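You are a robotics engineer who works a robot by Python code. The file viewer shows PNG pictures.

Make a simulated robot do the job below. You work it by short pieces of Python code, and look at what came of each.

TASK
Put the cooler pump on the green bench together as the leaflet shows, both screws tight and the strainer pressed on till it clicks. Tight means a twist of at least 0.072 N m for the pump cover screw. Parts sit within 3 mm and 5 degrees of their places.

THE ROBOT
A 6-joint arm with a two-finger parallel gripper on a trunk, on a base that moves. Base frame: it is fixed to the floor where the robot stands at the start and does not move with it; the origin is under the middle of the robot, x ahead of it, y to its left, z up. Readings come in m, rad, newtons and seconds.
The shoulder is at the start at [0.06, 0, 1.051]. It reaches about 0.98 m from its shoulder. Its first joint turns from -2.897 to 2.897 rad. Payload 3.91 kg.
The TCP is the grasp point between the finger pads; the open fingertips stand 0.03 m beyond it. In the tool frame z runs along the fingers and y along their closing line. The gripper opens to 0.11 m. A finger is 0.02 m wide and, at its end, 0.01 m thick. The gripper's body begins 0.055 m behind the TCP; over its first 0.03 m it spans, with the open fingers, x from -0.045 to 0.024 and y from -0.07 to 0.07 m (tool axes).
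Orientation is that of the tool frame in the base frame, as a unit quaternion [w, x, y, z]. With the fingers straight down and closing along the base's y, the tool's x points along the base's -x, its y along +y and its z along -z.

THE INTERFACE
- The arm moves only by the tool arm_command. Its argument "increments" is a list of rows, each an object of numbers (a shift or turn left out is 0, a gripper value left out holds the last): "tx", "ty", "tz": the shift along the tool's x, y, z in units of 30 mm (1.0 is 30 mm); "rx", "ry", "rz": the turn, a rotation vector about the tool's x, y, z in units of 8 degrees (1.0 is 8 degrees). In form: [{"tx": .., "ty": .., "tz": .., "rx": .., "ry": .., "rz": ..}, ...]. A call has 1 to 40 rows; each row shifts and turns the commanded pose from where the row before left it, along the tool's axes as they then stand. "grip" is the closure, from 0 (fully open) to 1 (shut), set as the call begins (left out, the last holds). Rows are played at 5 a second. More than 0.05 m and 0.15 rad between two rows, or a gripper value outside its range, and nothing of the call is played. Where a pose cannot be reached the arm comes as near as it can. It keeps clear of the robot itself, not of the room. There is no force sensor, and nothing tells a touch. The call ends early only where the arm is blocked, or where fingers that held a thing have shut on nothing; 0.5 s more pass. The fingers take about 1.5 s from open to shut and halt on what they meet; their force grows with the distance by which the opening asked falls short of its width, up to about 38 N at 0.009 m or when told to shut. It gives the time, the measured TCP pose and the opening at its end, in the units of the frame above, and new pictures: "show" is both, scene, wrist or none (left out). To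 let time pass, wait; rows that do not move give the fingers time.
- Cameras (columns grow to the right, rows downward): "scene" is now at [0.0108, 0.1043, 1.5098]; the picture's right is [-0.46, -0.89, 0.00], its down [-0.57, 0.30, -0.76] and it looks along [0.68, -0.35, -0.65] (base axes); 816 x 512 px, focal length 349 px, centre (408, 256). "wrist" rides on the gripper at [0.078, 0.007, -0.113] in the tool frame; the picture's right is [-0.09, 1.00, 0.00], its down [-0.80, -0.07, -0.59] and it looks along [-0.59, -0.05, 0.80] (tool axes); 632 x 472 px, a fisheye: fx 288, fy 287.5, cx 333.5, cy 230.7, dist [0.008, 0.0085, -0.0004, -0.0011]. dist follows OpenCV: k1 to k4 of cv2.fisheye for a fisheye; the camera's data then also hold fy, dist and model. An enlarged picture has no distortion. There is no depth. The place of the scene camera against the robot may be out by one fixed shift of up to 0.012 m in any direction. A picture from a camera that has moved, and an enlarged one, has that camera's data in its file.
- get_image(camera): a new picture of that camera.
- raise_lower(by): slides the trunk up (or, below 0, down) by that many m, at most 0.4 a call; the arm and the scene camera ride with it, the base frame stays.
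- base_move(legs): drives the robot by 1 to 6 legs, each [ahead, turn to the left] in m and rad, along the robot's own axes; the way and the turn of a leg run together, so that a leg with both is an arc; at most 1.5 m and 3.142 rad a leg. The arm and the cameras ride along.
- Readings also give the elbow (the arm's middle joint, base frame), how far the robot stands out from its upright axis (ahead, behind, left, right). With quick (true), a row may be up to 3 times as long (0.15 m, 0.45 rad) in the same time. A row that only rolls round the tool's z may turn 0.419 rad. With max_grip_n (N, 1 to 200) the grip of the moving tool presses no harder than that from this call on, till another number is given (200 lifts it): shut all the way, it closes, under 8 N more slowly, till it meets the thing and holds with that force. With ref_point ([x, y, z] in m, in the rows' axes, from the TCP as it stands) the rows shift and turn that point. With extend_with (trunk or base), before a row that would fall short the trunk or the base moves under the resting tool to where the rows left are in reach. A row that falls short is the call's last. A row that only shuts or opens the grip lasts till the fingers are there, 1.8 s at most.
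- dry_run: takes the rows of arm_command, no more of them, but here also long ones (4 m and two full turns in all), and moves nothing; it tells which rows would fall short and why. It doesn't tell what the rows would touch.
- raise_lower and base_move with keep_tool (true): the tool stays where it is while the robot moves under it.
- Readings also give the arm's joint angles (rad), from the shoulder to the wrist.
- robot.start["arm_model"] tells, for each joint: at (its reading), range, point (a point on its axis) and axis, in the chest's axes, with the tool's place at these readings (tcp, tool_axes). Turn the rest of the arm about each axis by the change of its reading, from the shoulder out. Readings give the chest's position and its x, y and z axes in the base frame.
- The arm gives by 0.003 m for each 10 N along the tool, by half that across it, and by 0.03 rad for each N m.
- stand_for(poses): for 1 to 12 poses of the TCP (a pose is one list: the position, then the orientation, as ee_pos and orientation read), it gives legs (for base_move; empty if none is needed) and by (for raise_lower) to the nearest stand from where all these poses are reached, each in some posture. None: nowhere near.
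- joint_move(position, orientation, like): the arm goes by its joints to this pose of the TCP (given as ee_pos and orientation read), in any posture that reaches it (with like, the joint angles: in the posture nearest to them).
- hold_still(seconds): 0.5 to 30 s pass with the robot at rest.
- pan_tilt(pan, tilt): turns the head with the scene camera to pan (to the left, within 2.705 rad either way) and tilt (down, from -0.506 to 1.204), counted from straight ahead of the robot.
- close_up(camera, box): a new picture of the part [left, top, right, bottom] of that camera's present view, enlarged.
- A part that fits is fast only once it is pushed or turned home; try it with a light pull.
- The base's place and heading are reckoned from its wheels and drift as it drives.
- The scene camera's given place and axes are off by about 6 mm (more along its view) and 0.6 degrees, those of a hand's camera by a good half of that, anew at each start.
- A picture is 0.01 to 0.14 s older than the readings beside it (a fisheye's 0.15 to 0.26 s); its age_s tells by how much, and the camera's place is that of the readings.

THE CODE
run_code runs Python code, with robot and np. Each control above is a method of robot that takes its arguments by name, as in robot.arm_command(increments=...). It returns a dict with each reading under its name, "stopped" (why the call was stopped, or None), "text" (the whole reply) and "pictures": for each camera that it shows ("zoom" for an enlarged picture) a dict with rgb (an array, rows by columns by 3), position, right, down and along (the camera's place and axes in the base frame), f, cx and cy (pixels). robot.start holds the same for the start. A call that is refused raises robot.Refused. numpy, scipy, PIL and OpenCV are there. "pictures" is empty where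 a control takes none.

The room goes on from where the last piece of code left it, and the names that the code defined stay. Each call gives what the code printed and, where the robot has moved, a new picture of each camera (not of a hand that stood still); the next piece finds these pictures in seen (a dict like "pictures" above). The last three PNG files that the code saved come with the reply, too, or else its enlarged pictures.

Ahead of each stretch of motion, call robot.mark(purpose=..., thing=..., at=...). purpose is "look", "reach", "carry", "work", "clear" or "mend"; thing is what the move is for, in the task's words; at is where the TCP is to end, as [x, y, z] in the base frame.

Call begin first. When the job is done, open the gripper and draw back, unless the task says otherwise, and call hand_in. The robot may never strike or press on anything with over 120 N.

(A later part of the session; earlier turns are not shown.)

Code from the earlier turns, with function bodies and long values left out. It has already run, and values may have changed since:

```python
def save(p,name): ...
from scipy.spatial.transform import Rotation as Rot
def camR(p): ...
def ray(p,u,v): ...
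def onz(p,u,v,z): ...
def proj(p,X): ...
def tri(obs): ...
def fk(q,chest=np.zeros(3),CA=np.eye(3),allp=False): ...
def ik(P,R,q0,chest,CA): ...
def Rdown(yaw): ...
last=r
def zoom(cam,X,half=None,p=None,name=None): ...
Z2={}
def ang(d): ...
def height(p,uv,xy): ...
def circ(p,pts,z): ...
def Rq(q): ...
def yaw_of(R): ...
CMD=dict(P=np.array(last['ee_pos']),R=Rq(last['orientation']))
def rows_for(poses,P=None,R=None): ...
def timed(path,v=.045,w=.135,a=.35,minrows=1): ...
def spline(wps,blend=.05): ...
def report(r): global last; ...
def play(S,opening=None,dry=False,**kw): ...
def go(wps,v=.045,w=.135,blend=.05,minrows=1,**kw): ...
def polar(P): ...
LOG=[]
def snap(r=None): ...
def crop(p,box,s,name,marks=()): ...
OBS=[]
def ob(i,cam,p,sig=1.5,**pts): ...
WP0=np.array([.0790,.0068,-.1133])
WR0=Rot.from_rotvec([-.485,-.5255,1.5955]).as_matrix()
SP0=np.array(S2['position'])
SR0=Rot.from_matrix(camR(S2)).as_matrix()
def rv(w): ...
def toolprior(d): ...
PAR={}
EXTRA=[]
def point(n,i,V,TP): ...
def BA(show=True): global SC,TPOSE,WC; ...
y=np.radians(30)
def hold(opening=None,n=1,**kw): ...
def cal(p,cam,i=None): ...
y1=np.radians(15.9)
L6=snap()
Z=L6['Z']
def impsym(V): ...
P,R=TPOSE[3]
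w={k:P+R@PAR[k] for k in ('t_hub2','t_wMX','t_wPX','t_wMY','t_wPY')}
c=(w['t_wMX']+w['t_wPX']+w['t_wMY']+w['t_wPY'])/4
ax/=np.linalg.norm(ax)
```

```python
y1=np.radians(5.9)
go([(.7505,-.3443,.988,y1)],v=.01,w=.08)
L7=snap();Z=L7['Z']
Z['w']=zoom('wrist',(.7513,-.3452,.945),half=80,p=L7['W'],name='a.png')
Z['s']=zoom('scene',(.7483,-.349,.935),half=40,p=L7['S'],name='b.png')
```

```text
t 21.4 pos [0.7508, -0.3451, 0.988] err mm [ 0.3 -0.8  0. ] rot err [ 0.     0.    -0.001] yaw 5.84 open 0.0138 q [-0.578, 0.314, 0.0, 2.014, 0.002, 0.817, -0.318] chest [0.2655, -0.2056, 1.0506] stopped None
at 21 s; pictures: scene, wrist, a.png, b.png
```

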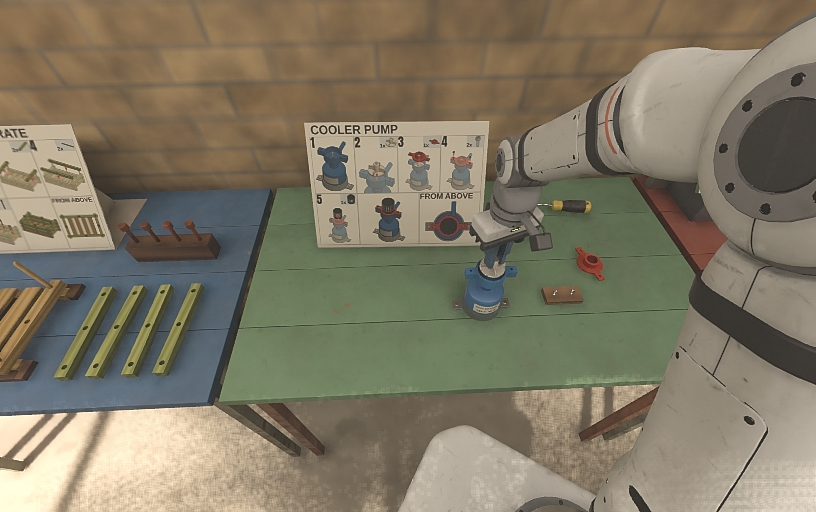

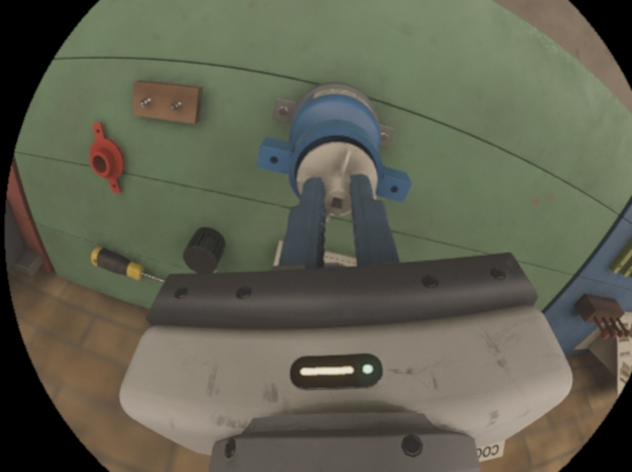

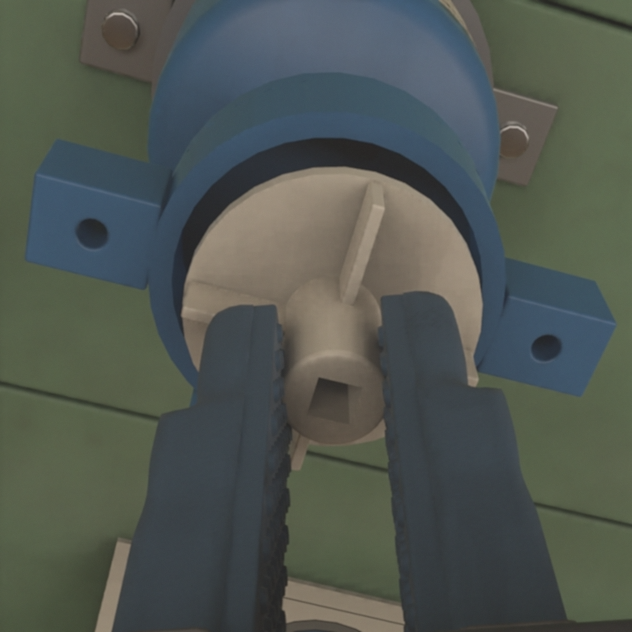

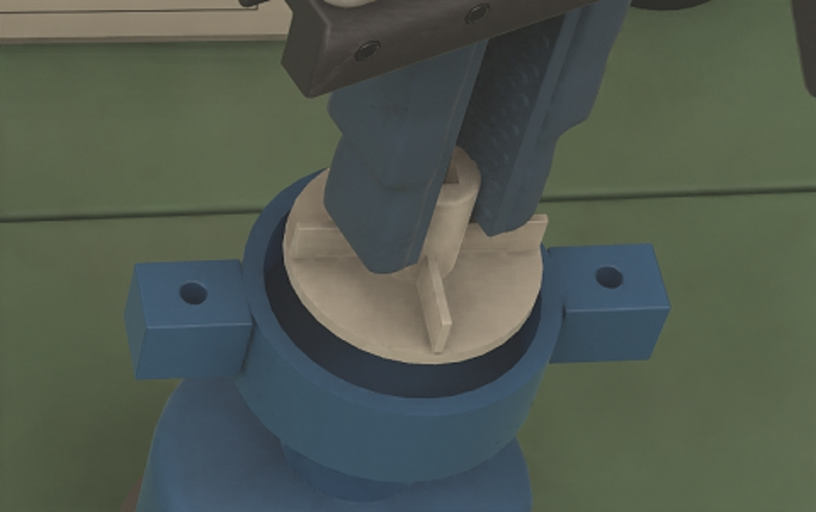

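```python
ob(4,'s',Z['s'],hL=(193.5,293),hR=(609,277),t_wMX=(447.5,321),t_wPY=(298,226),t_wMY=(547,217),t_1=(368,50),t_2=(478,12))
ob(4,'w',Z['w'],hL=(546,348),hR=(92.5,233.5),boltR=(119,33),t_hub2=(329,401),t_wMX=(378,206),t_wMY=(182,314),t_wPX=(294,468))
BA(show=['shaft','t_hub2'])
def impstate(i):
    P,R=TPOSE[i];w={k:P+R@PAR[k] for k in ('t_hub2','t_wMX','t_wPX','t_wMY','t_wPY')}
    c=(w['t_wMX']+w['t_wPX']+w['t_wMY']+w['t_wPY'])/4;ax=w['t_hub2']-c;ax/=np.linalg.norm(ax)
    print('true-cmd',P-CMD['P'],Rot.from_matrix(R@CMD['R'].T).as_rotvec())
    print('axis',ax,'bottom',c-.011*ax,'rel shaft',c-.011*ax-PAR['shaft'],'head',ang(w['t_wPX']-w['t_wMX']),ang(w['t_wPY']-w['t_wMY']),'pump',ang(PAR['hL']-PAR['hR']))
impstate(4)
p=cal(Z2['top'],'s')
for zf in (.914,.915,.916,.917): print(circ(p,[(268,182),(300,160),(365,148),(430,157),(490,187),(535,240),(548,290)],zf))
```

```text
rms 0.56 big [(1, 'w', 'f_pf', array([-0.1,  2.5])), (4, 'w', 't_hub2', array([ 2.5, -0.1]))]
shaft [ 0.7509 -0.3451  0.9404] [0.48 0.33 0.85]
t_hub2 [ 0.0002 -0.0002  0.0166] [0.39 0.18 0.71]
true-cmd [-0.0002 -0.0005  0.0002] [0.0025 0.0019 0.0001]
axis [ 0.0067 -0.0144  0.9999] bottom [ 0.75   -0.3446  0.9449] rel shaft [-0.0009  0.0005  0.0045] head -14.162884059705979 75.8903459700198 pump 75.7759217205821
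(array([ 0.7529, -0.346 ,  0.914 ]), np.float64(0.02665), np.float64(0.00012))
(array([ 0.7523, -0.3456,  0.915 ]), np.float64(0.0266), np.float64(0.00012))
(array([ 0.7517, -0.3451,  0.916 ]), np.float64(0.02656), np.float64(0.00012))
(array([ 0.7511, -0.3446,  0.917 ]), np.float64(0.02651), np.float64(0.00012))
at 21 s; pictures: none, as the robot has not moved
```

```python
go([(.7512,-.3447,.9855,y1),(.7512,-.3447,.977,y1)],v=.003,blend=.001)
L8=snap();Z=L8['Z']
Z['w']=zoom('wrist',CMD['P']-[0,0,.043],half=80,p=L8['W'],name='a.png')
Z['s']=zoom('scene',(.7483,-.349,.935),half=40,p=L8['S'],name='b.png')
```

```text
t 22.8 pos [0.7521, -0.3452, 0.9786] err mm [ 0.9 -0.5  1.6] rot err [-0.0001  0.002  -0.001 ] yaw 5.84 open 0.0138 q [-0.578, 0.332, 0.0, 2.019, 0.002, 0.792, -0.318] chest [0.2656, -0.2057, 1.0506] stopped None
at 23 s; pictures: scene, wrist, a.png, b.png
```

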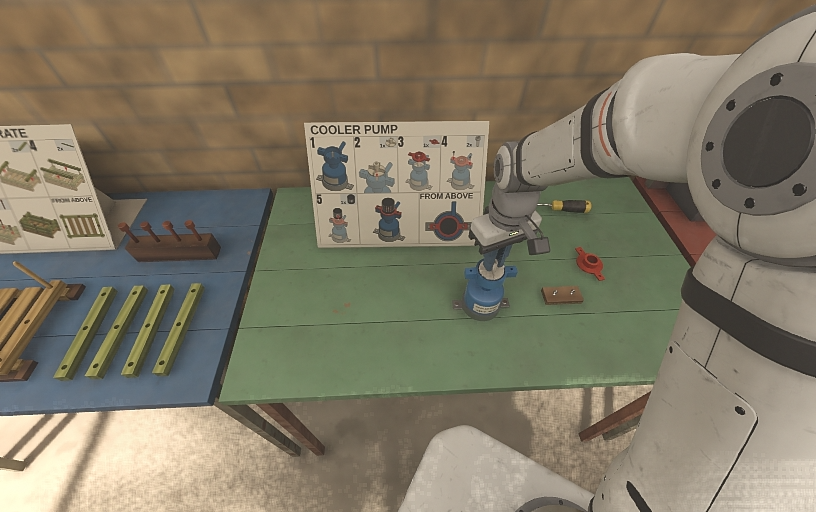

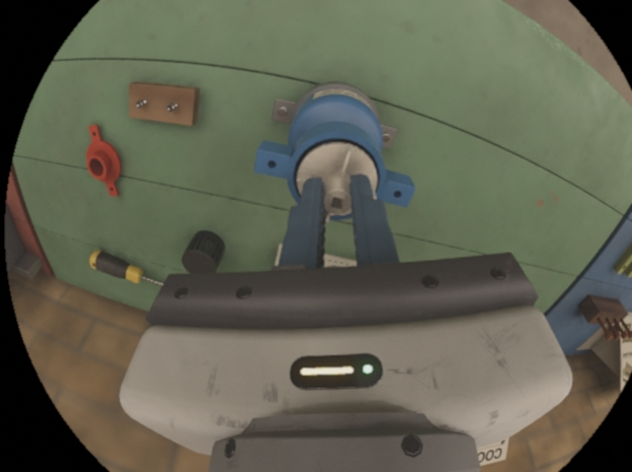

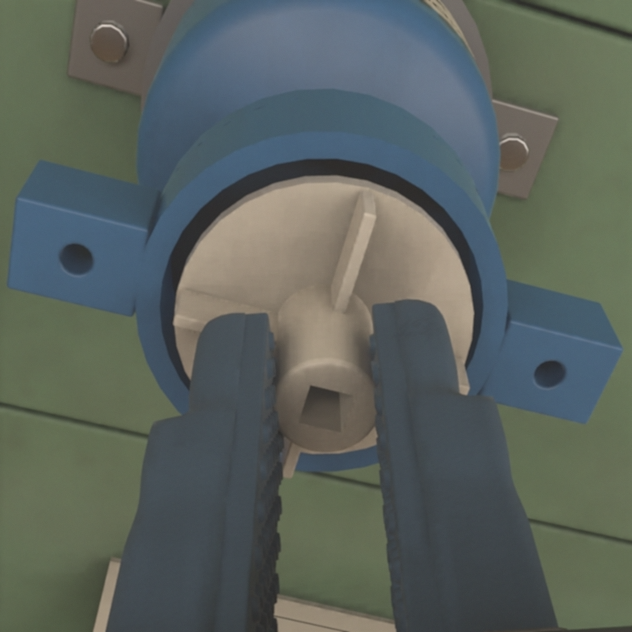

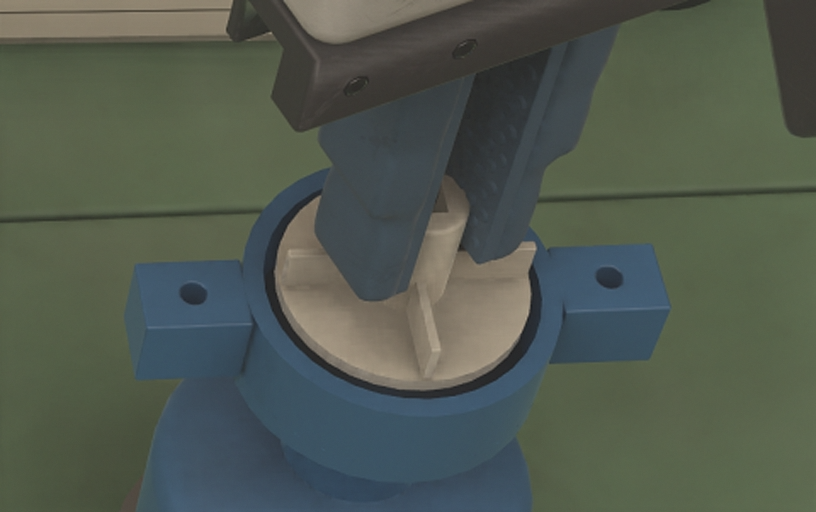

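```python
robot.mark(purpose='work',thing='impeller',at=[.7510,-.3447,.958])
go([(.7509,-.3447,.956,y1)],v=.005)
L9=snap();Z=L9['Z'];L9['contact']=True
Z['w']=zoom('wrist',CMD['P']-[0,0,.035],half=90,p=L9['W'],name='a.png')
Z['s']=zoom('scene',(.7483,-.349,.935),half=40,p=L9['S'],name='b.png')
```

```text
t 24.4 pos [0.7522, -0.3452, 0.9595] err mm [ 1.3 -0.5  3.5] rot err [ 0.0021 -0.0019 -0.001 ] yaw 5.84 open 0.0138 q [-0.578, 0.361, 0.0, 2.037, 0.002, 0.742, -0.318] chest [0.2651, -0.2055, 1.0509] stopped None
at 24 s; pictures: scene, wrist, a.png, b.png
```

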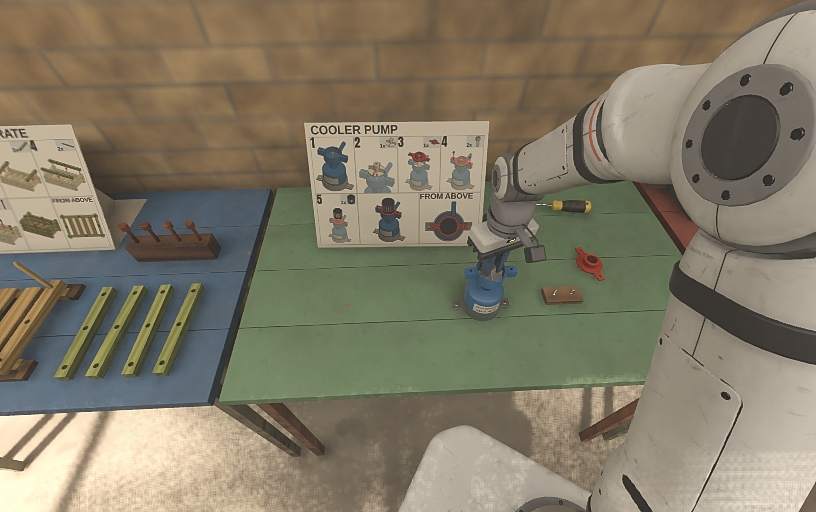

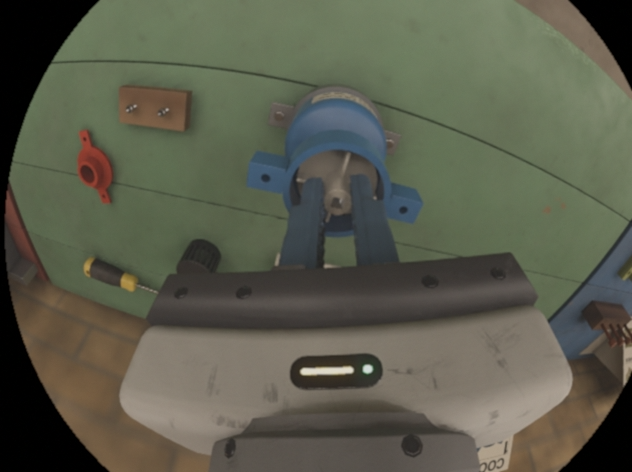

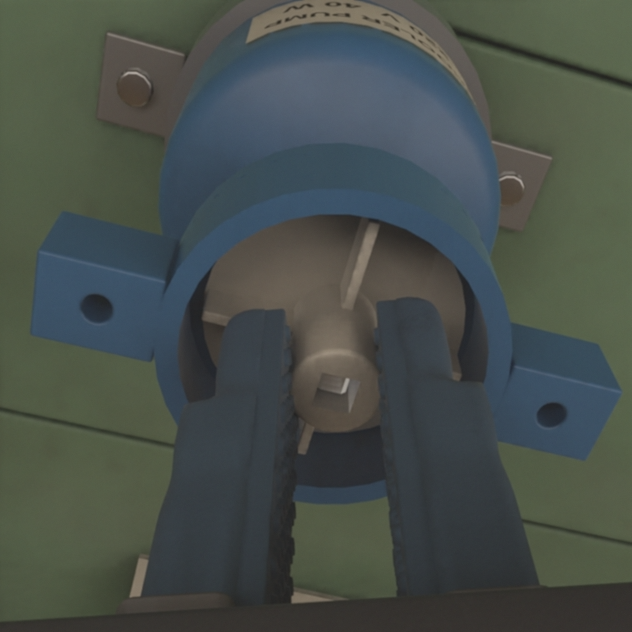

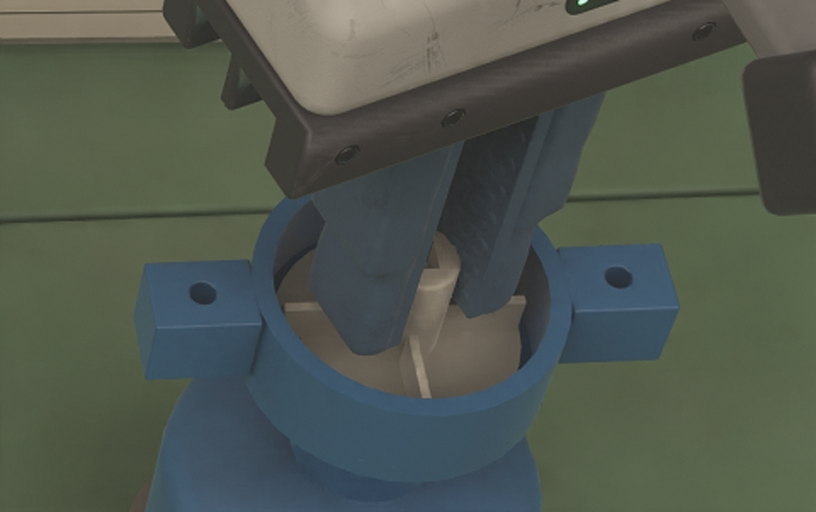

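```python
for d in LOG: print(d['S']['position']-SP0,Rot.from_matrix(camR(d['S'])@SR0.T).as_rotvec())
ob(5,'s',L8['Z']['s'],hL=(193.5,293),hR=(609,277),t_1=(356,86),t_2=(464,48))
ob(5,'w',L8['Z']['w'],hL=(549.5,374),hR=(75.5,259),boltR=(108,44))
ob(6,'s',Z['s'],sig=2,hL=(203,293),hR=(618.5,277),t_1=(346.5,154),t_2=(453,117.5),t_3=(703,31))
ob(6,'w',Z['w'],hL=(552,414),hR=(96,309),boltR=(133,89))
BA(show=['shaft','hL','hR','cF','cN','cTop']);impstate(6)
print(proj(cal(Z['w'],'w'),[PAR['t_hub2'],PAR['t_wMY'],PAR['t_wPX']]))
```

```text
[0. 0. 0.] [-0.      0.      0.0002]
[0.0001 0.     0.    ] [0.     0.0001 0.0002]
[0. 0. 0.] [-0.     -0.      0.0002]
[0.0001 0.     0.    ] [-0.      0.0001  0.0002]
[0.0001 0.     0.    ] [-0.      0.0001  0.0002]
[ 0.0003 -0.0001  0.    ] [0.0001 0.0002 0.0001]
[-0.0004  0.0001  0.0003] [-0.0001 -0.0002  0.0002]
rms 0.55 big [(1, 'w', 'f_pf', array([-0.1,  2.4])), (4, 'w', 't_hub2', array([ 2.5, -0.1]))]
hL [ 0.761  -0.3057  0.9336] [0.45 0.26 0.75]
hR [ 0.741  -0.3849  0.9336] [0.45 0.32 0.75]
shaft [ 0.751  -0.3453  0.94  ] [0.45 0.29 0.82]
cF [ 0.8192 -0.6505  0.806 ] [1.06 1.2  1.32]
cN [ 0.7375 -0.6495  0.806 ] [1.02 1.24 1.33]
cTop [ 0.7776 -0.6488  0.8217] [1.16 1.48 1.73]
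true-cmd [ 0.0007 -0.0003  0.0035] [ 0.0015 -0.0014 -0.0011]
axis [ 0.0035 -0.0138  0.9999] bottom [ 0.7514 -0.3448  0.9162] rel shaft [ 0.0003  0.0004 -0.0238] head -14.243047863031954 75.81357169621197 pump 75.82765603826597
[[334.5794 393.383 ]
 [202.4508 315.3306]
 [301.2636 452.7335]]
at 24 s; pictures: none, as the robot has not moved
```

```python
robot.mark(purpose='clear',thing='impeller',at=[.7509,-.3447,.985])
def here(n=1): return np.array([np.r_[CMD['P'],CMD['yaw']]]*n)
play(np.vstack([here(3),timed(spline([(.7509,-.3447,.985,y1)]),v=.02)]),opening=.022)
yc=np.radians(-.7)
robot.mark(purpose='reach',thing='pump cover',at=[.7783,-.650,.839])
go([(.752,-.355,1.02,y1),(.772,-.58,1.0,yc),(.7783,-.650,.93,yc),(.7783,-.650,.88,yc)],opening=.06,blend=.06)
L10=snap();Z=L10['Z']
Z['w']=zoom('wrist',(.7783,-.650,.81),half=85,p=L10['W'],name='a.png')
Z['s']=zoom('scene',(.765,-.652,.875),half=68,p=L10['S'],name='b.png')
Z['block']=zoom('wrist',(.716,-.531,.82),half=60,p=L10['W'],name='c.png')
```

```text
t 26.6 pos [0.7488, -0.3449, 0.9848] err mm [-2.1 -0.2 -0.2] rot err [ 0.0021 -0.0019 -0.001 ] yaw 5.84 open 0.022 q [-0.578, 0.314, 0.0, 2.021, 0.002, 0.805, -0.318] chest [0.2655, -0.2057, 1.0506] stopped None
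t 29.3 pos [0.7798, -0.6486, 0.8821] err mm [1.5 1.4 2.1] rot err [-0.002   0.004   0.0042] yaw -0.46 open 0.0599 q [-0.089, 0.803, 0.0, 1.48, -0.005, 0.859, -0.691] chest [0.2655, -0.2056, 1.0507] stopped None
at 29 s; pictures: scene, wrist, a.png, b.png, c.png
```

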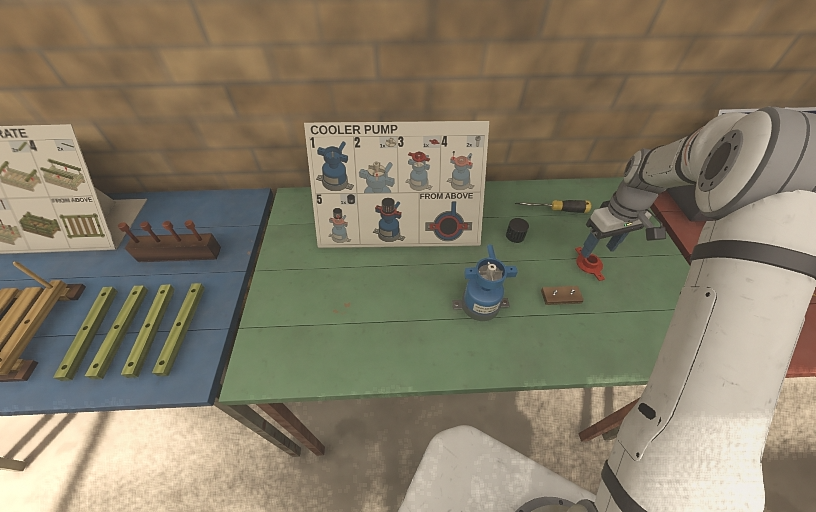

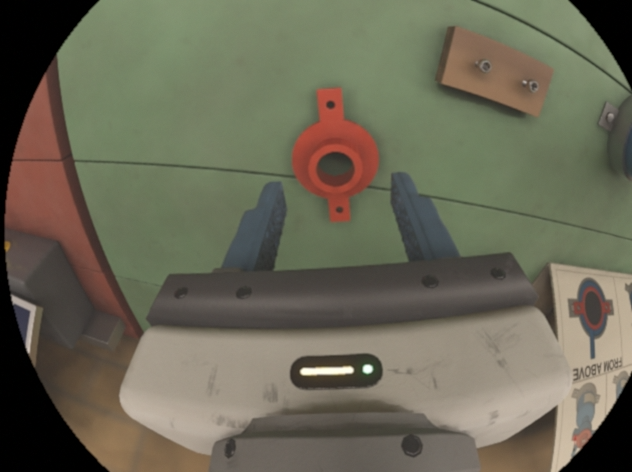

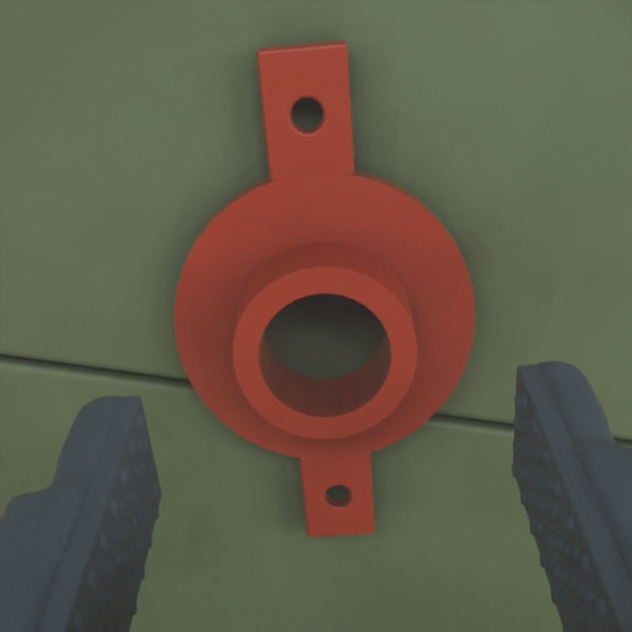

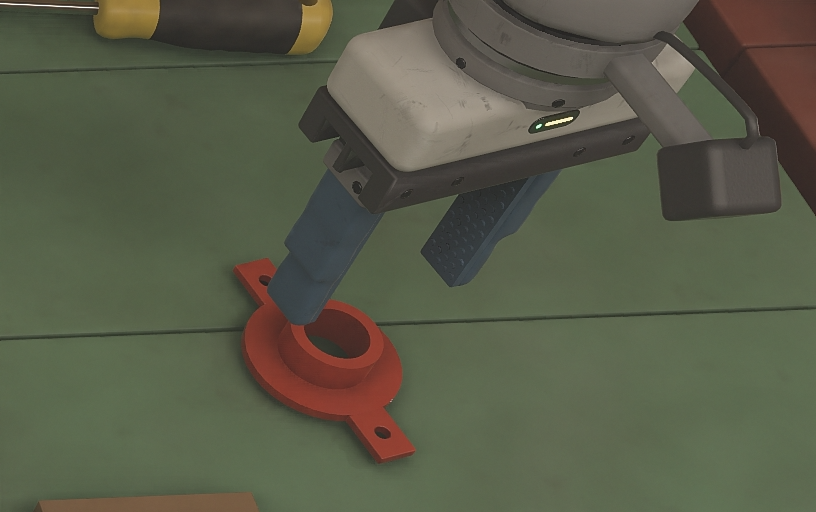

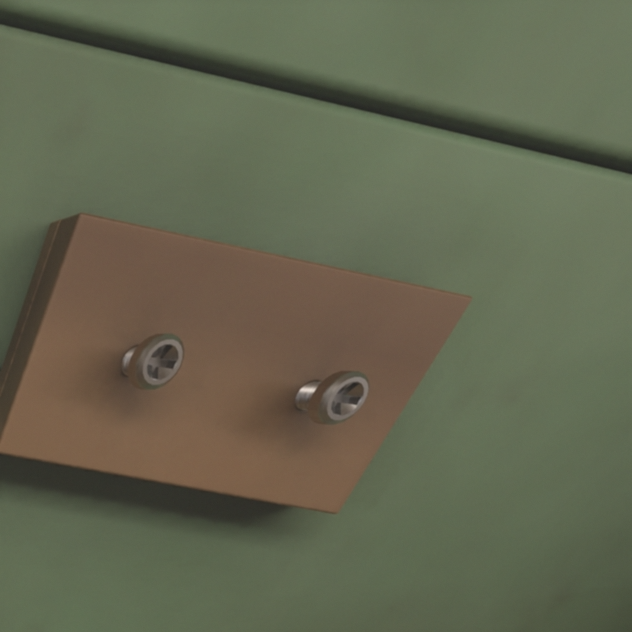

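```python
ob(7,'w',Z['w'],cN=(307.5,115.5),cF=(338,495.5))
ob(7,'w',Z['w'],sig=3,f_mn=(139,396),f_pn=(518,366),f_mf=(160,491))
ob(7,'w',Z['block'],sR=(163.5,362),sL=(348,398.5),bFR=(81,213),bFL=(472,296),bBL=(338,514))
ob(7,'s',Z['s'],sig=1,t_1=(406,193),t_2=(458,180.5),t_3=(579,151.5),t_led=(538.5,126.5),t_4=(559,103),cN=(382.5,432.5),cF=(265,280))
ob(7,'s',Z['s'],f_mn=(450,287),f_mf=(421,251))
OBS[:]=[o for o in OBS if o[2]!='cTop']
def toolprior(d):
    c=d['cmd'];Rw=Rot.from_matrix(camR(d['W'])).as_matrix()@WR0.T
    Re=Rq(d['r']['orientation']);Pe=np.array(d['r']['ee_pos']);Rm=Rot.from_matrix([Rw,Re]).mean().as_matrix()
    Pw=d['W']['position']-Rm@WP0
    if d.get('contact'): return (Pw+Pe)/2,Rm
    return .42*Pw+.42*Pe+.16*c['P'],Rot.from_matrix([Rw,Re,c['R']]).mean(weights=[2,2,1]).as_matrix()
BA(show=['shaft','hL','hR','cF','cN','sL','sR','bFL','wp','wr','sp','sr','fing'])
cc=(PAR['cF']+PAR['cN'])/2;print(cc,ang(PAR['cF']-PAR['cN']),np.linalg.norm(PAR['cF']-PAR['cN']),'true-cmd',TPOSE[7][0]-CMD['P'])
for i in TPOSE: print(i,(TPOSE[i][0]-LOG[i]['cmd']['P'])*1e3,(np.array(LOG[i]['r']['ee_pos'])-TPOSE[i][0])*1e3,(LOG[i]['W']['position']-TPOSE[i][1]@WP0-TPOSE[i][0])*1e3,(fk(LOG[i]['r']['joint angles'],np.array(LOG[i]['r']['chest position']),np.array(LOG[i]['r']['chest axes']).T)[0]-TPOSE[i][0])*1e3)
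zoom('scene',(.7483,-.349,.935),half=34,p=L10['S'],name='b.png');
```

```text
rms 0.54 big [(1, 'w', 'f_pf', array([-0. ,  2.3])), (4, 'w', 't_hub2', array([ 2.5, -0.1]))]
sp [0.0028 0.0013 0.0047] [1.34 0.9  1.13]
sr [ 0.0031 -0.002   0.0002] [1.08 2.14 1.05]
wp [ 0.0009 -0.0027 -0.0013] [0.45 0.21 0.64]
wr [-0.0005 -0.0039 -0.0009] [1.31 2.35 1.49]
fing [0.0094 0.001  0.03  ] [0.19 0.13 0.49]
hL [ 0.7615 -0.3058  0.9332] [0.38 0.25 0.71]
hR [ 0.7416 -0.3852  0.9333] [0.37 0.27 0.71]
shaft [ 0.7516 -0.3455  0.9396] [0.37 0.26 0.78]
cF [ 0.8199 -0.6504  0.8066] [0.61 0.6  0.82]
cN [ 0.738  -0.6493  0.8066] [0.58 0.58 0.82]
sL [ 0.7207 -0.5124  0.8252] [0.49 0.41 0.77]
sR [ 0.711  -0.5511  0.8252] [0.5  0.44 0.77]
bFL [ 0.7067 -0.4865  0.8136] [0.49 0.4  0.8 ]
[ 0.7789 -0.6498  0.8066] -0.7563703482898393 0.08187274098186323 true-cmd [0.0002 0.0012 0.0019]
0 [ 0.7266 -0.7979 -1.543 ] [0.6835 0.9842 0.1418] [-1.2288 -0.7775  0.2654] [0.9352 1.0863 1.3934]
1 [-0.2657 -0.3947  1.2743] [-0.6343 -1.1053 -0.1743] [-0.1757 -0.127  -0.2704] [-0.349   0.5032  0.6533]
2 [-1.4049  0.0962  0.9739] [ 0.0049  0.0038 -0.0739] [ 0.1571 -0.0513  0.4634] [0.159  0.2443 0.6016]
3 [ 1.0595 -1.2436 -2.4706] [-0.6595  0.1436  1.0706] [ 0.1826  0.3985 -0.2585] [0.4358 0.5701 0.9297]
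4 [ 0.1163 -0.7151 -0.0692] [ 0.1837 -0.0849  0.0692] [-0.025  -0.0749 -0.5307] [ 0.4443  0.8569 -0.0524]
5 [ 0.6486 -0.6006  0.8282] [0.2514 0.1006 0.7718] [ 0.0699 -0.6949 -1.401 ] [0.9941 0.6752 0.3288]
6 [ 0.8895 -0.4905  3.5152] [ 0.4105 -0.0095 -0.0152] [ 0.0519  1.0045 -0.2018] [0.4638 0.7614 0.9204]
7 [0.225  1.2438 1.8675] [1.275  0.1562 0.2325] [-0.1996 -0.8229  0.6728] [0.7935 0.0631 1.4577]
at 29 s; pictures: b.png
```

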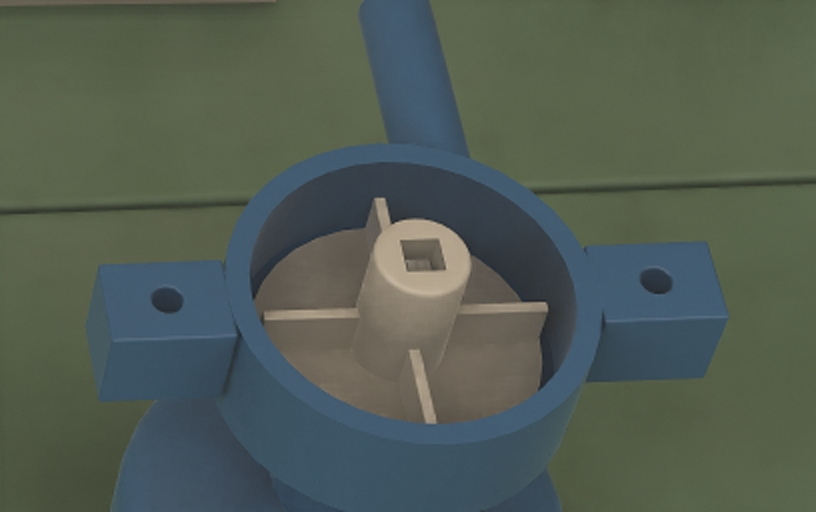

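```python
EXTRA[0]=lambda V:[(V['hL'][2]-V['hR'][2])/.0001,(V['cF'][2]-V['cN'][2])/.0001,(V['sL'][2]-V['sR'][2])/.0001,(V['bBL'][2]-V['bFR'][2])/.0001,(V['bBR'][2]-V['bFL'][2])/.0001,(V['vPX'][2]-V['vMX'][2])/.0001,(V['vPY'][2]-V['vMY'][2])/.0001,((V['hub'][2]-.0268)-(V['bFL'][2]-.0132))/.0007]
BA(show=['cF','cN','shaft','sL','sR']);cc=(PAR['cF']+PAR['cN'])/2;print(cc)
go([(cc[0],cc[1]-.0008,.86,yc),(cc[0],cc[1]-.0008,cc[2]+.0315,yc)],v=.02)
hold(0.,max_grip_n=20)
L11=snap();Z=L11['Z']
Z['w']=zoom('wrist',cc,half=105,p=L11['W'],name='a.png')
```

```text
rms 0.53 big [(1, 'w', 'f_pf', array([0. , 2.3])), (4, 'w', 't_hub2', array([ 2.5, -0.1]))]
shaft [ 0.7517 -0.3455  0.9394] [0.37 0.26 0.78]
cF [ 0.8198 -0.6504  0.8071] [0.61 0.58 0.82]
cN [ 0.738  -0.6493  0.8071] [0.57 0.55 0.82]
sL [ 0.7208 -0.5126  0.8252] [0.49 0.4  0.77]
sR [ 0.7111 -0.5513  0.8252] [0.49 0.43 0.77]
[ 0.7789 -0.6499  0.8071]
t 30.6 pos [0.7792, -0.6506, 0.8395] err mm [0.3 0.1 0.9] rot err [-0.002   0.004   0.0042] yaw -0.46 open 0.0599 q [-0.087, 0.874, 0.0, 1.478, -0.005, 0.791, -0.691] chest [0.2655, -0.2057, 1.0507] stopped None
t 32.4 pos [0.779, -0.6509, 0.8395] err mm [ 0.1 -0.2  0.9] rot err [-0.002   0.004   0.0042] yaw -0.46 open 0.0349 q [-0.087, 0.874, 0.0, 1.478, -0.005, 0.792, -0.693] chest [0.2656, -0.2057, 1.0506] stopped None
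at 32 s; pictures: scene, wrist, a.png
```

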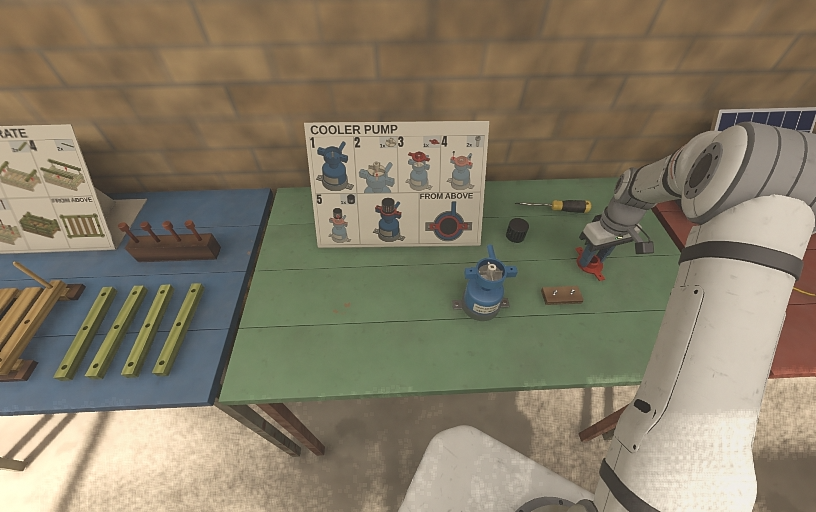

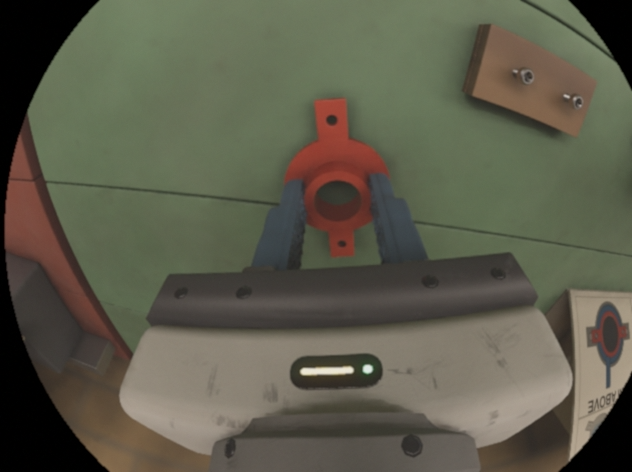

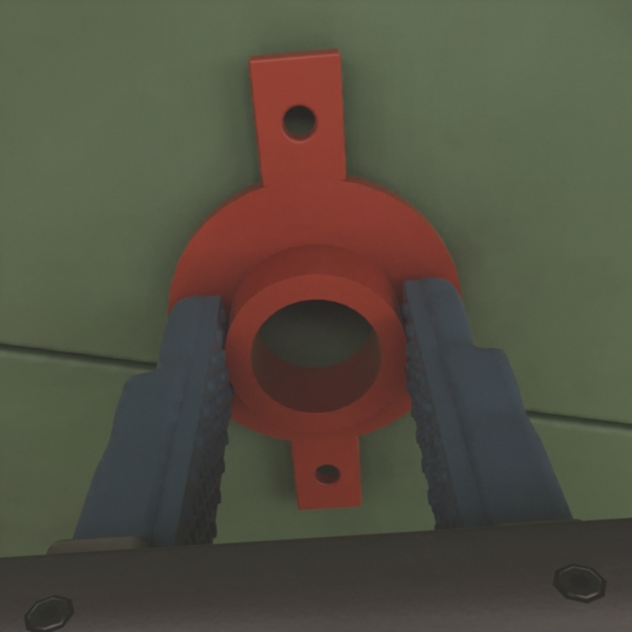

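```python
p=cal(Z['w'],'w');a,b=onz(p,299.5,122.5,.0325),onz(p,327.5,473.5,.0325);print(a,b,np.linalg.norm(a-b),ang(a-b))
y2=np.radians(76.1);pc=PAR['shaft'].copy()
robot.mark(purpose='carry',thing='pump cover',at=[pc[0],pc[1],.969])
go([(.778,-.645,.93,np.radians(5)),(.758,-.46,1.02,np.radians(58)),(pc[0],pc[1],1.025,y2),(pc[0],pc[1],.985,y2)],v=.04,blend=.06)
L12=snap();Z=L12['Z']
Z['w']=zoom('wrist',CMD['P']-[0,0,.04],half=100,p=L12['W'],name='a.png')
Z['s']=zoom('scene',(.7483,-.349,.975),half=56,p=L12['S'],name='b.png')
```

```text
[0.0411 0.0004 0.0325] [-0.0412 -0.0002  0.0325] 0.08229737976988753 0.3616006837085336
t 35.6 pos [0.7535, -0.3433, 0.9848] err mm [ 1.8  2.2 -0.2] rot err [ 0.      0.     -0.0012] yaw 76.03 open 0.0349 q [-0.581, 0.319, 0.0, 2.016, 0.0, 0.803, -1.536] chest [0.2656, -0.2056, 1.0507] stopped None
at 36 s; pictures: scene, wrist, a.png, b.png
```

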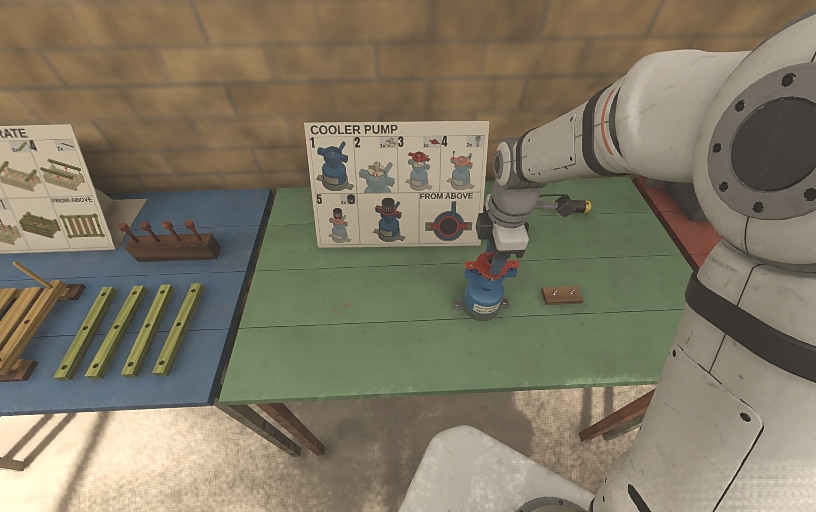

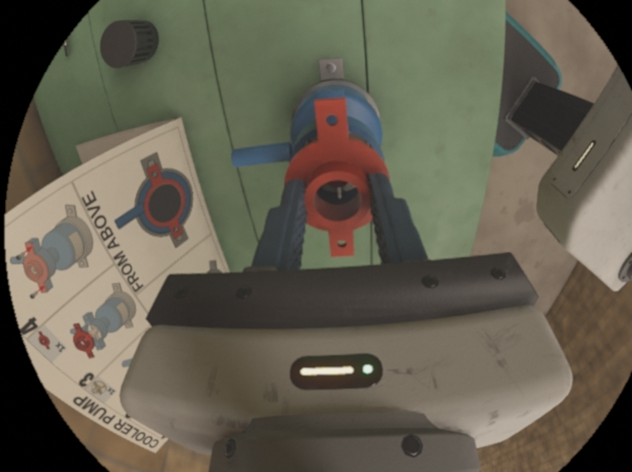

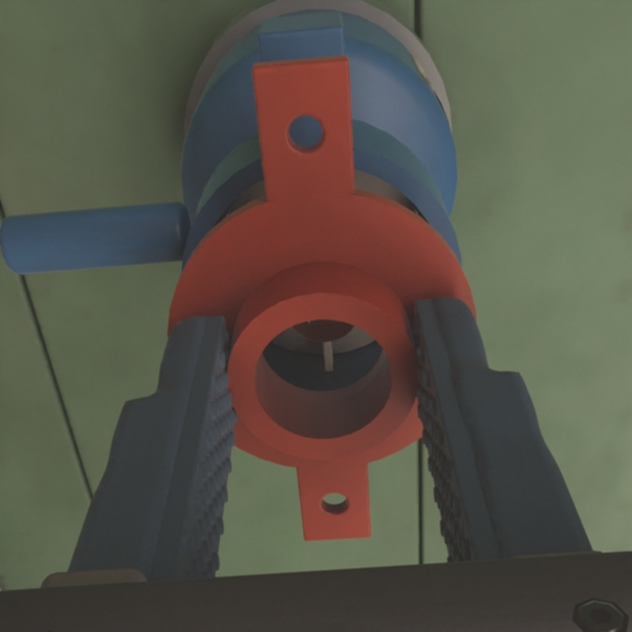

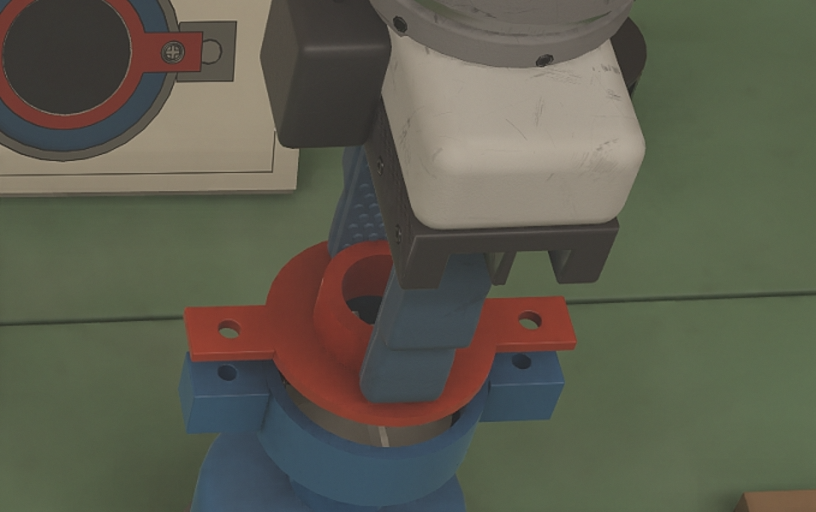

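```python
ob(9,'s',Z['s'],sig=1,hL=(226.5,372.5),hR=(521.5,361),t_cF=(228.5,328.5),t_cN=(529.5,319))
ob(9,'w',Z['w'],t_cN=(306,133),t_cF=(334.5,502.5),lugRF=(342.5,27),lugRB=(260,33))
ob(0,'s',Z2['top'],lugRF=(725,237),lugRB=(704,164))
ob(4,'w',L7['Z']['w'],lugRF=(37,174),lugRB=(25,259))
EXTRA.append(lambda V:[(np.linalg.norm(V['t_cF']-V['t_cN'])-np.linalg.norm(V['cF']-V['cN']))/.0001,(V['t_cF'][2]-V['t_cN'][2])/.0004])
BA(show=['shaft','hL','hR','t_cF','t_cN','lugRF','lugRB','wp'])
def covstate(i):
    P,R=TPOSE[i];a=P+R@PAR['t_cF'];b=P+R@PAR['t_cN']
    print('true-cmd',(P-CMD['P'])*1e3,'L',(a-PAR['hL'])*1e3,'R',(b-PAR['hR'])*1e3,'mid',((a+b-PAR['hL']-PAR['hR'])/2)*1e3,'dyaw',ang(a-b)-ang(PAR['hL']-PAR['hR']))
covstate(9)
```

```text
rms 0.52 big [(4, 'w', 't_hub2', array([ 2.5, -0.1]))]
wp [ 0.0008 -0.0026 -0.001 ] [0.44 0.21 0.64]
hL [ 0.7618 -0.306   0.9328] [0.36 0.24 0.7 ]
hR [ 0.7418 -0.3854  0.9328] [0.34 0.26 0.7 ]
shaft [ 0.7518 -0.3457  0.9392] [0.35 0.25 0.78]
t_cF [-0.0407 -0.0003  0.0322] [0.37 0.32 0.82]
t_cN [0.0412 0.0004 0.0322] [0.34 0.26 0.86]
lugRF [ 0.7322 -0.3936  0.9323] [0.41 0.39 0.95]
lugRB [ 0.7468 -0.3975  0.9324] [0.45 0.4  0.98]
true-cmd [ 1.2431  2.0371 -0.864 ] L [ 1.3472  1.9051 19.1118] R [ 0.7524  2.0153 19.0633] mid [ 1.0498  1.9602 19.0876] dyaw -0.42216020731407866
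at 36 s; pictures: none, as the robot has not moved
```

```python
y2=np.radians(76.5);xy=CMD['P'][:2]-[.0010,.0017]
go([(*xy,.979,y2),(*xy,.9725,y2)],v=.005,blend=.002)
L13=snap();Z=L13['Z']
Z['w']=zoom('wrist',CMD['P']-[0,0,.04],half=100,p=L13['W'],name='a.png')
Z['s']=zoom('scene',(.7483,-.349,.935),half=36,p=L13['S'],name='b.png')
```

```text
t 37.0 pos [0.75, -0.3456, 0.9734] err mm [-0.7  1.6  0.9] rot err [-0.0003 -0.0028 -0.001 ] yaw 76.44 open 0.0349 q [-0.576, 0.333, 0.0, 2.032, 0.0, 0.773, -1.55] chest [0.2656, -0.2056, 1.0506] stopped None
at 37 s; pictures: scene, wrist, a.png, b.png
```

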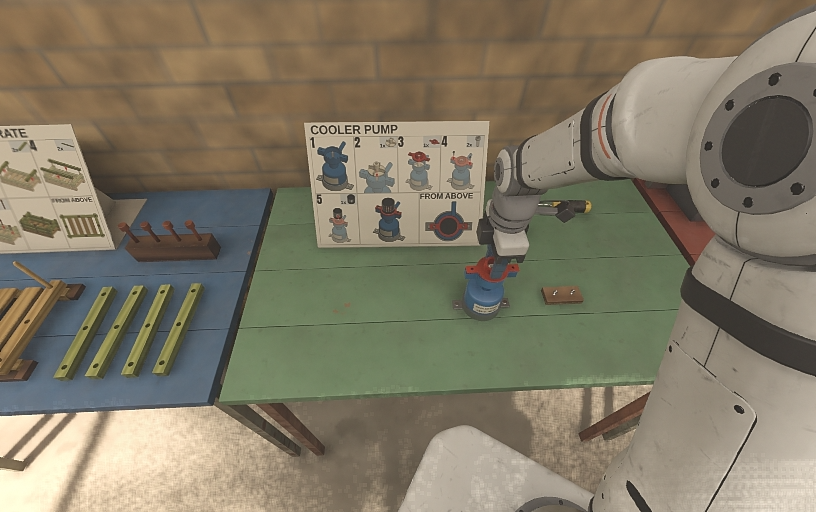

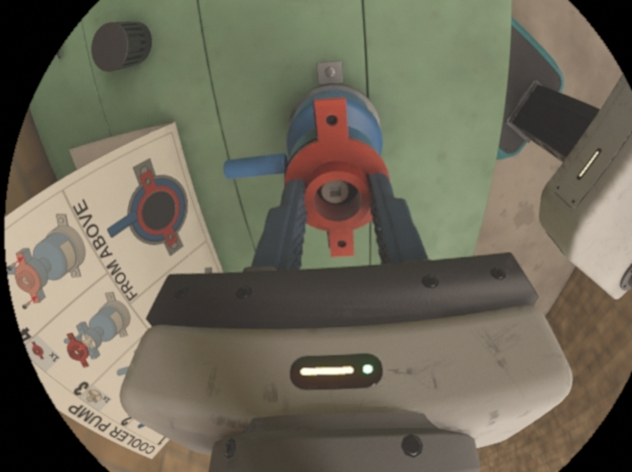

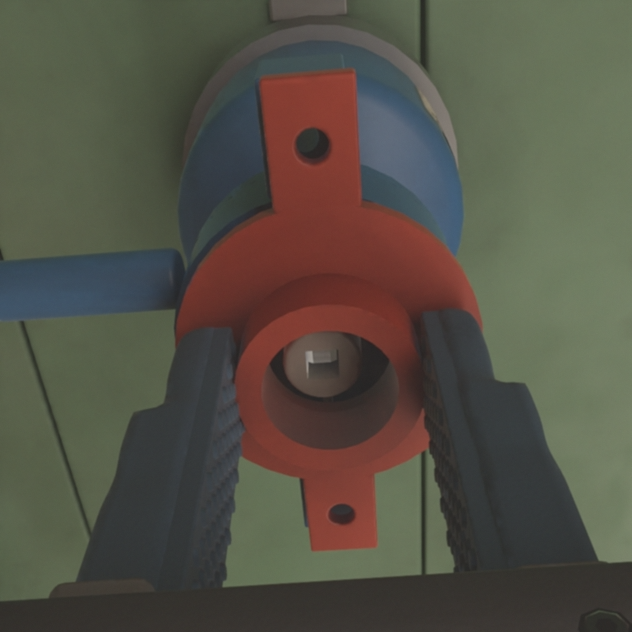

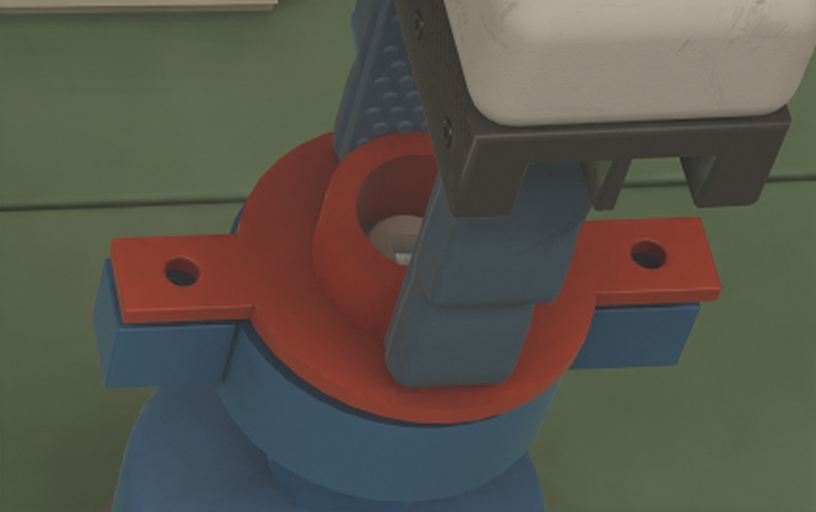

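```python
ob(0,'s',Z2['top'],lugLB=(102,187),lugLlow=(103,321))
ob(4,'w',L7['Z']['w'],lugLB=(583,395),lugLlow=(595,281))
ob(10,'s',Z['s'],t_cF=(181.5,271.5),t_cN=(648,254.5),lugLB=(106,260),lugLlow=(106.5,387))
ob(10,'w',Z['w'],t_cN=(313,146),t_cF=(342,513.5))
BA(show=['shaft']);covstate(10)
```

```text
rms 0.52 big [(4, 'w', 't_hub2', array([ 2.4, -0.1]))]
shaft [ 0.7519 -0.3456  0.9392] [0.34 0.24 0.77]
true-cmd [-0.4022  1.3651  0.4391] L [-1.6677 -0.3646  7.9027] R [-1.6461 -0.4072  7.8209] mid [-1.6569 -0.3859  7.8618] dyaw 0.02193690966562656
at 37 s; pictures: none, as the robot has not moved
```

```python
CH=np.array([.2655,-.2056,1.0507]);CAx=np.array(last['chest axes']).T
FKOFF=np.array([.0005,.0006,.0008])
def ikc(P,R,q0): return ik(P+FKOFF,R,q0,CH,CAx)[0]
for i,d in enumerate(LOG):
    q=np.array(d['r']['joint angles']);qc=ikc(d['cmd']['P'],d['cmd']['R'],q)
    print(i,qc[[0,1,3,5]],'read-cmd',((q-qc)*1e3).round(1)[[0,1,3,4,5,6]],'true-cmd',((ikc(*TPOSE[i],q)-qc)*1e3).round(1)[[0,1,3,4,5,6]] if i in TPOSE else '')
```

```text
0 [-0.2911  0.1859  1.8894  1.0662] read-cmd [ 0.1  4.1 -2.4  2.  -1.2 -4.3] true-cmd [-2.1  4.6 -1.8 -7.3 -0.8  7.7]
1 [-1.3537  0.4761  2.0418  0.6237] read-cmd [-0.3 -5.1  5.2  0.2 -2.7 -1.5] true-cmd [ 0.3 -3.9  2.5 -1.  -1.   0.3]
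2 [-1.3547  0.6089  2.0364  0.4962] read-cmd [-1.3 -4.9  7.6  0.3 -6.2 -1.5] true-cmd [-2.3 -3.8  3.9 -3.5 -0.3  5.6]
3 [-0.577   0.3033  2.0105  0.8276] read-cmd [ 3.   7.7 -3.5  2.  -0.6 -3.7] true-cmd [ 2.4  7.4 -2.9  0.1 -2.7 -1.8]
4 [-0.5797  0.3109  2.0158  0.8148] read-cmd [ 1.7  3.1 -1.8  2.   2.2 -2.9] true-cmd [ 1.7  2.1 -2.8  0.4  3.6 -2.8]
5 [-0.5792  0.33    2.0238  0.7877] read-cmd [ 1.2  2.  -4.8  2.   4.3 -2.4] true-cmd [ 1.3  0.2 -3.   0.6  2.5 -1.4]
6 [-0.579   0.3646  2.0424  0.7344] read-cmd [ 1.  -3.6 -5.4  2.   7.6 -2.2] true-cmd [ 1.4 -4.5 -5.2  1.9  8.5 -1.6]
7 [-0.0864  0.8067  1.4805  0.8543] read-cmd [-2.6 -3.7 -0.5 -5.1  4.7  2.3] true-cmd [-2.7 -3.6  0.3 -4.6  4.6  4. ]
8 [-0.0862  0.8735  1.4807  0.7873] read-cmd [-0.8  0.5 -2.7 -5.1  4.7  0.5] true-cmd 
9 [-0.5776  0.3185  2.0142  0.8087] read-cmd [-3.4  0.5  1.8  0.  -5.7  6.4] true-cmd [-5.   2.2 -0.7 -0.1 -3.5  6.7]
10 [-0.5735  0.3374  2.0277  0.7764] read-cmd [-2.5 -4.4  4.3  0.  -3.4  3.5] true-cmd [-3.1 -3.   3.3 -1.  -2.6  5.1]
at 37 s; pictures: none, as the robot has not moved
```

```python
xy=CMD['P'][:2]+[.0014,.0003]
go([(*xy,.9712,y2),(*xy,.9665,y2)],v=.002,blend=.001)
L14=snap();Z=L14['Z'];L14['contact']=True
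Z['w']=zoom('wrist',CMD['P']-[0,0,.04],half=100,p=L14['W'],name='a.png')
Z['s']=zoom('scene',(.7483,-.349,.935),half=36,p=L14['S'],name='b.png')
```

```text
t 38.2 pos [0.754, -0.3465, 0.9692] err mm [1.9 0.4 2.7] rot err [-0.0044 -0.0009 -0.0026] yaw 76.35 open 0.0349 q [-0.576, 0.346, 0.0, 2.028, -0.003, 0.766, -1.546] chest [0.2654, -0.2055, 1.0507] stopped None
at 38 s; pictures: scene, wrist, a.png, b.png
```

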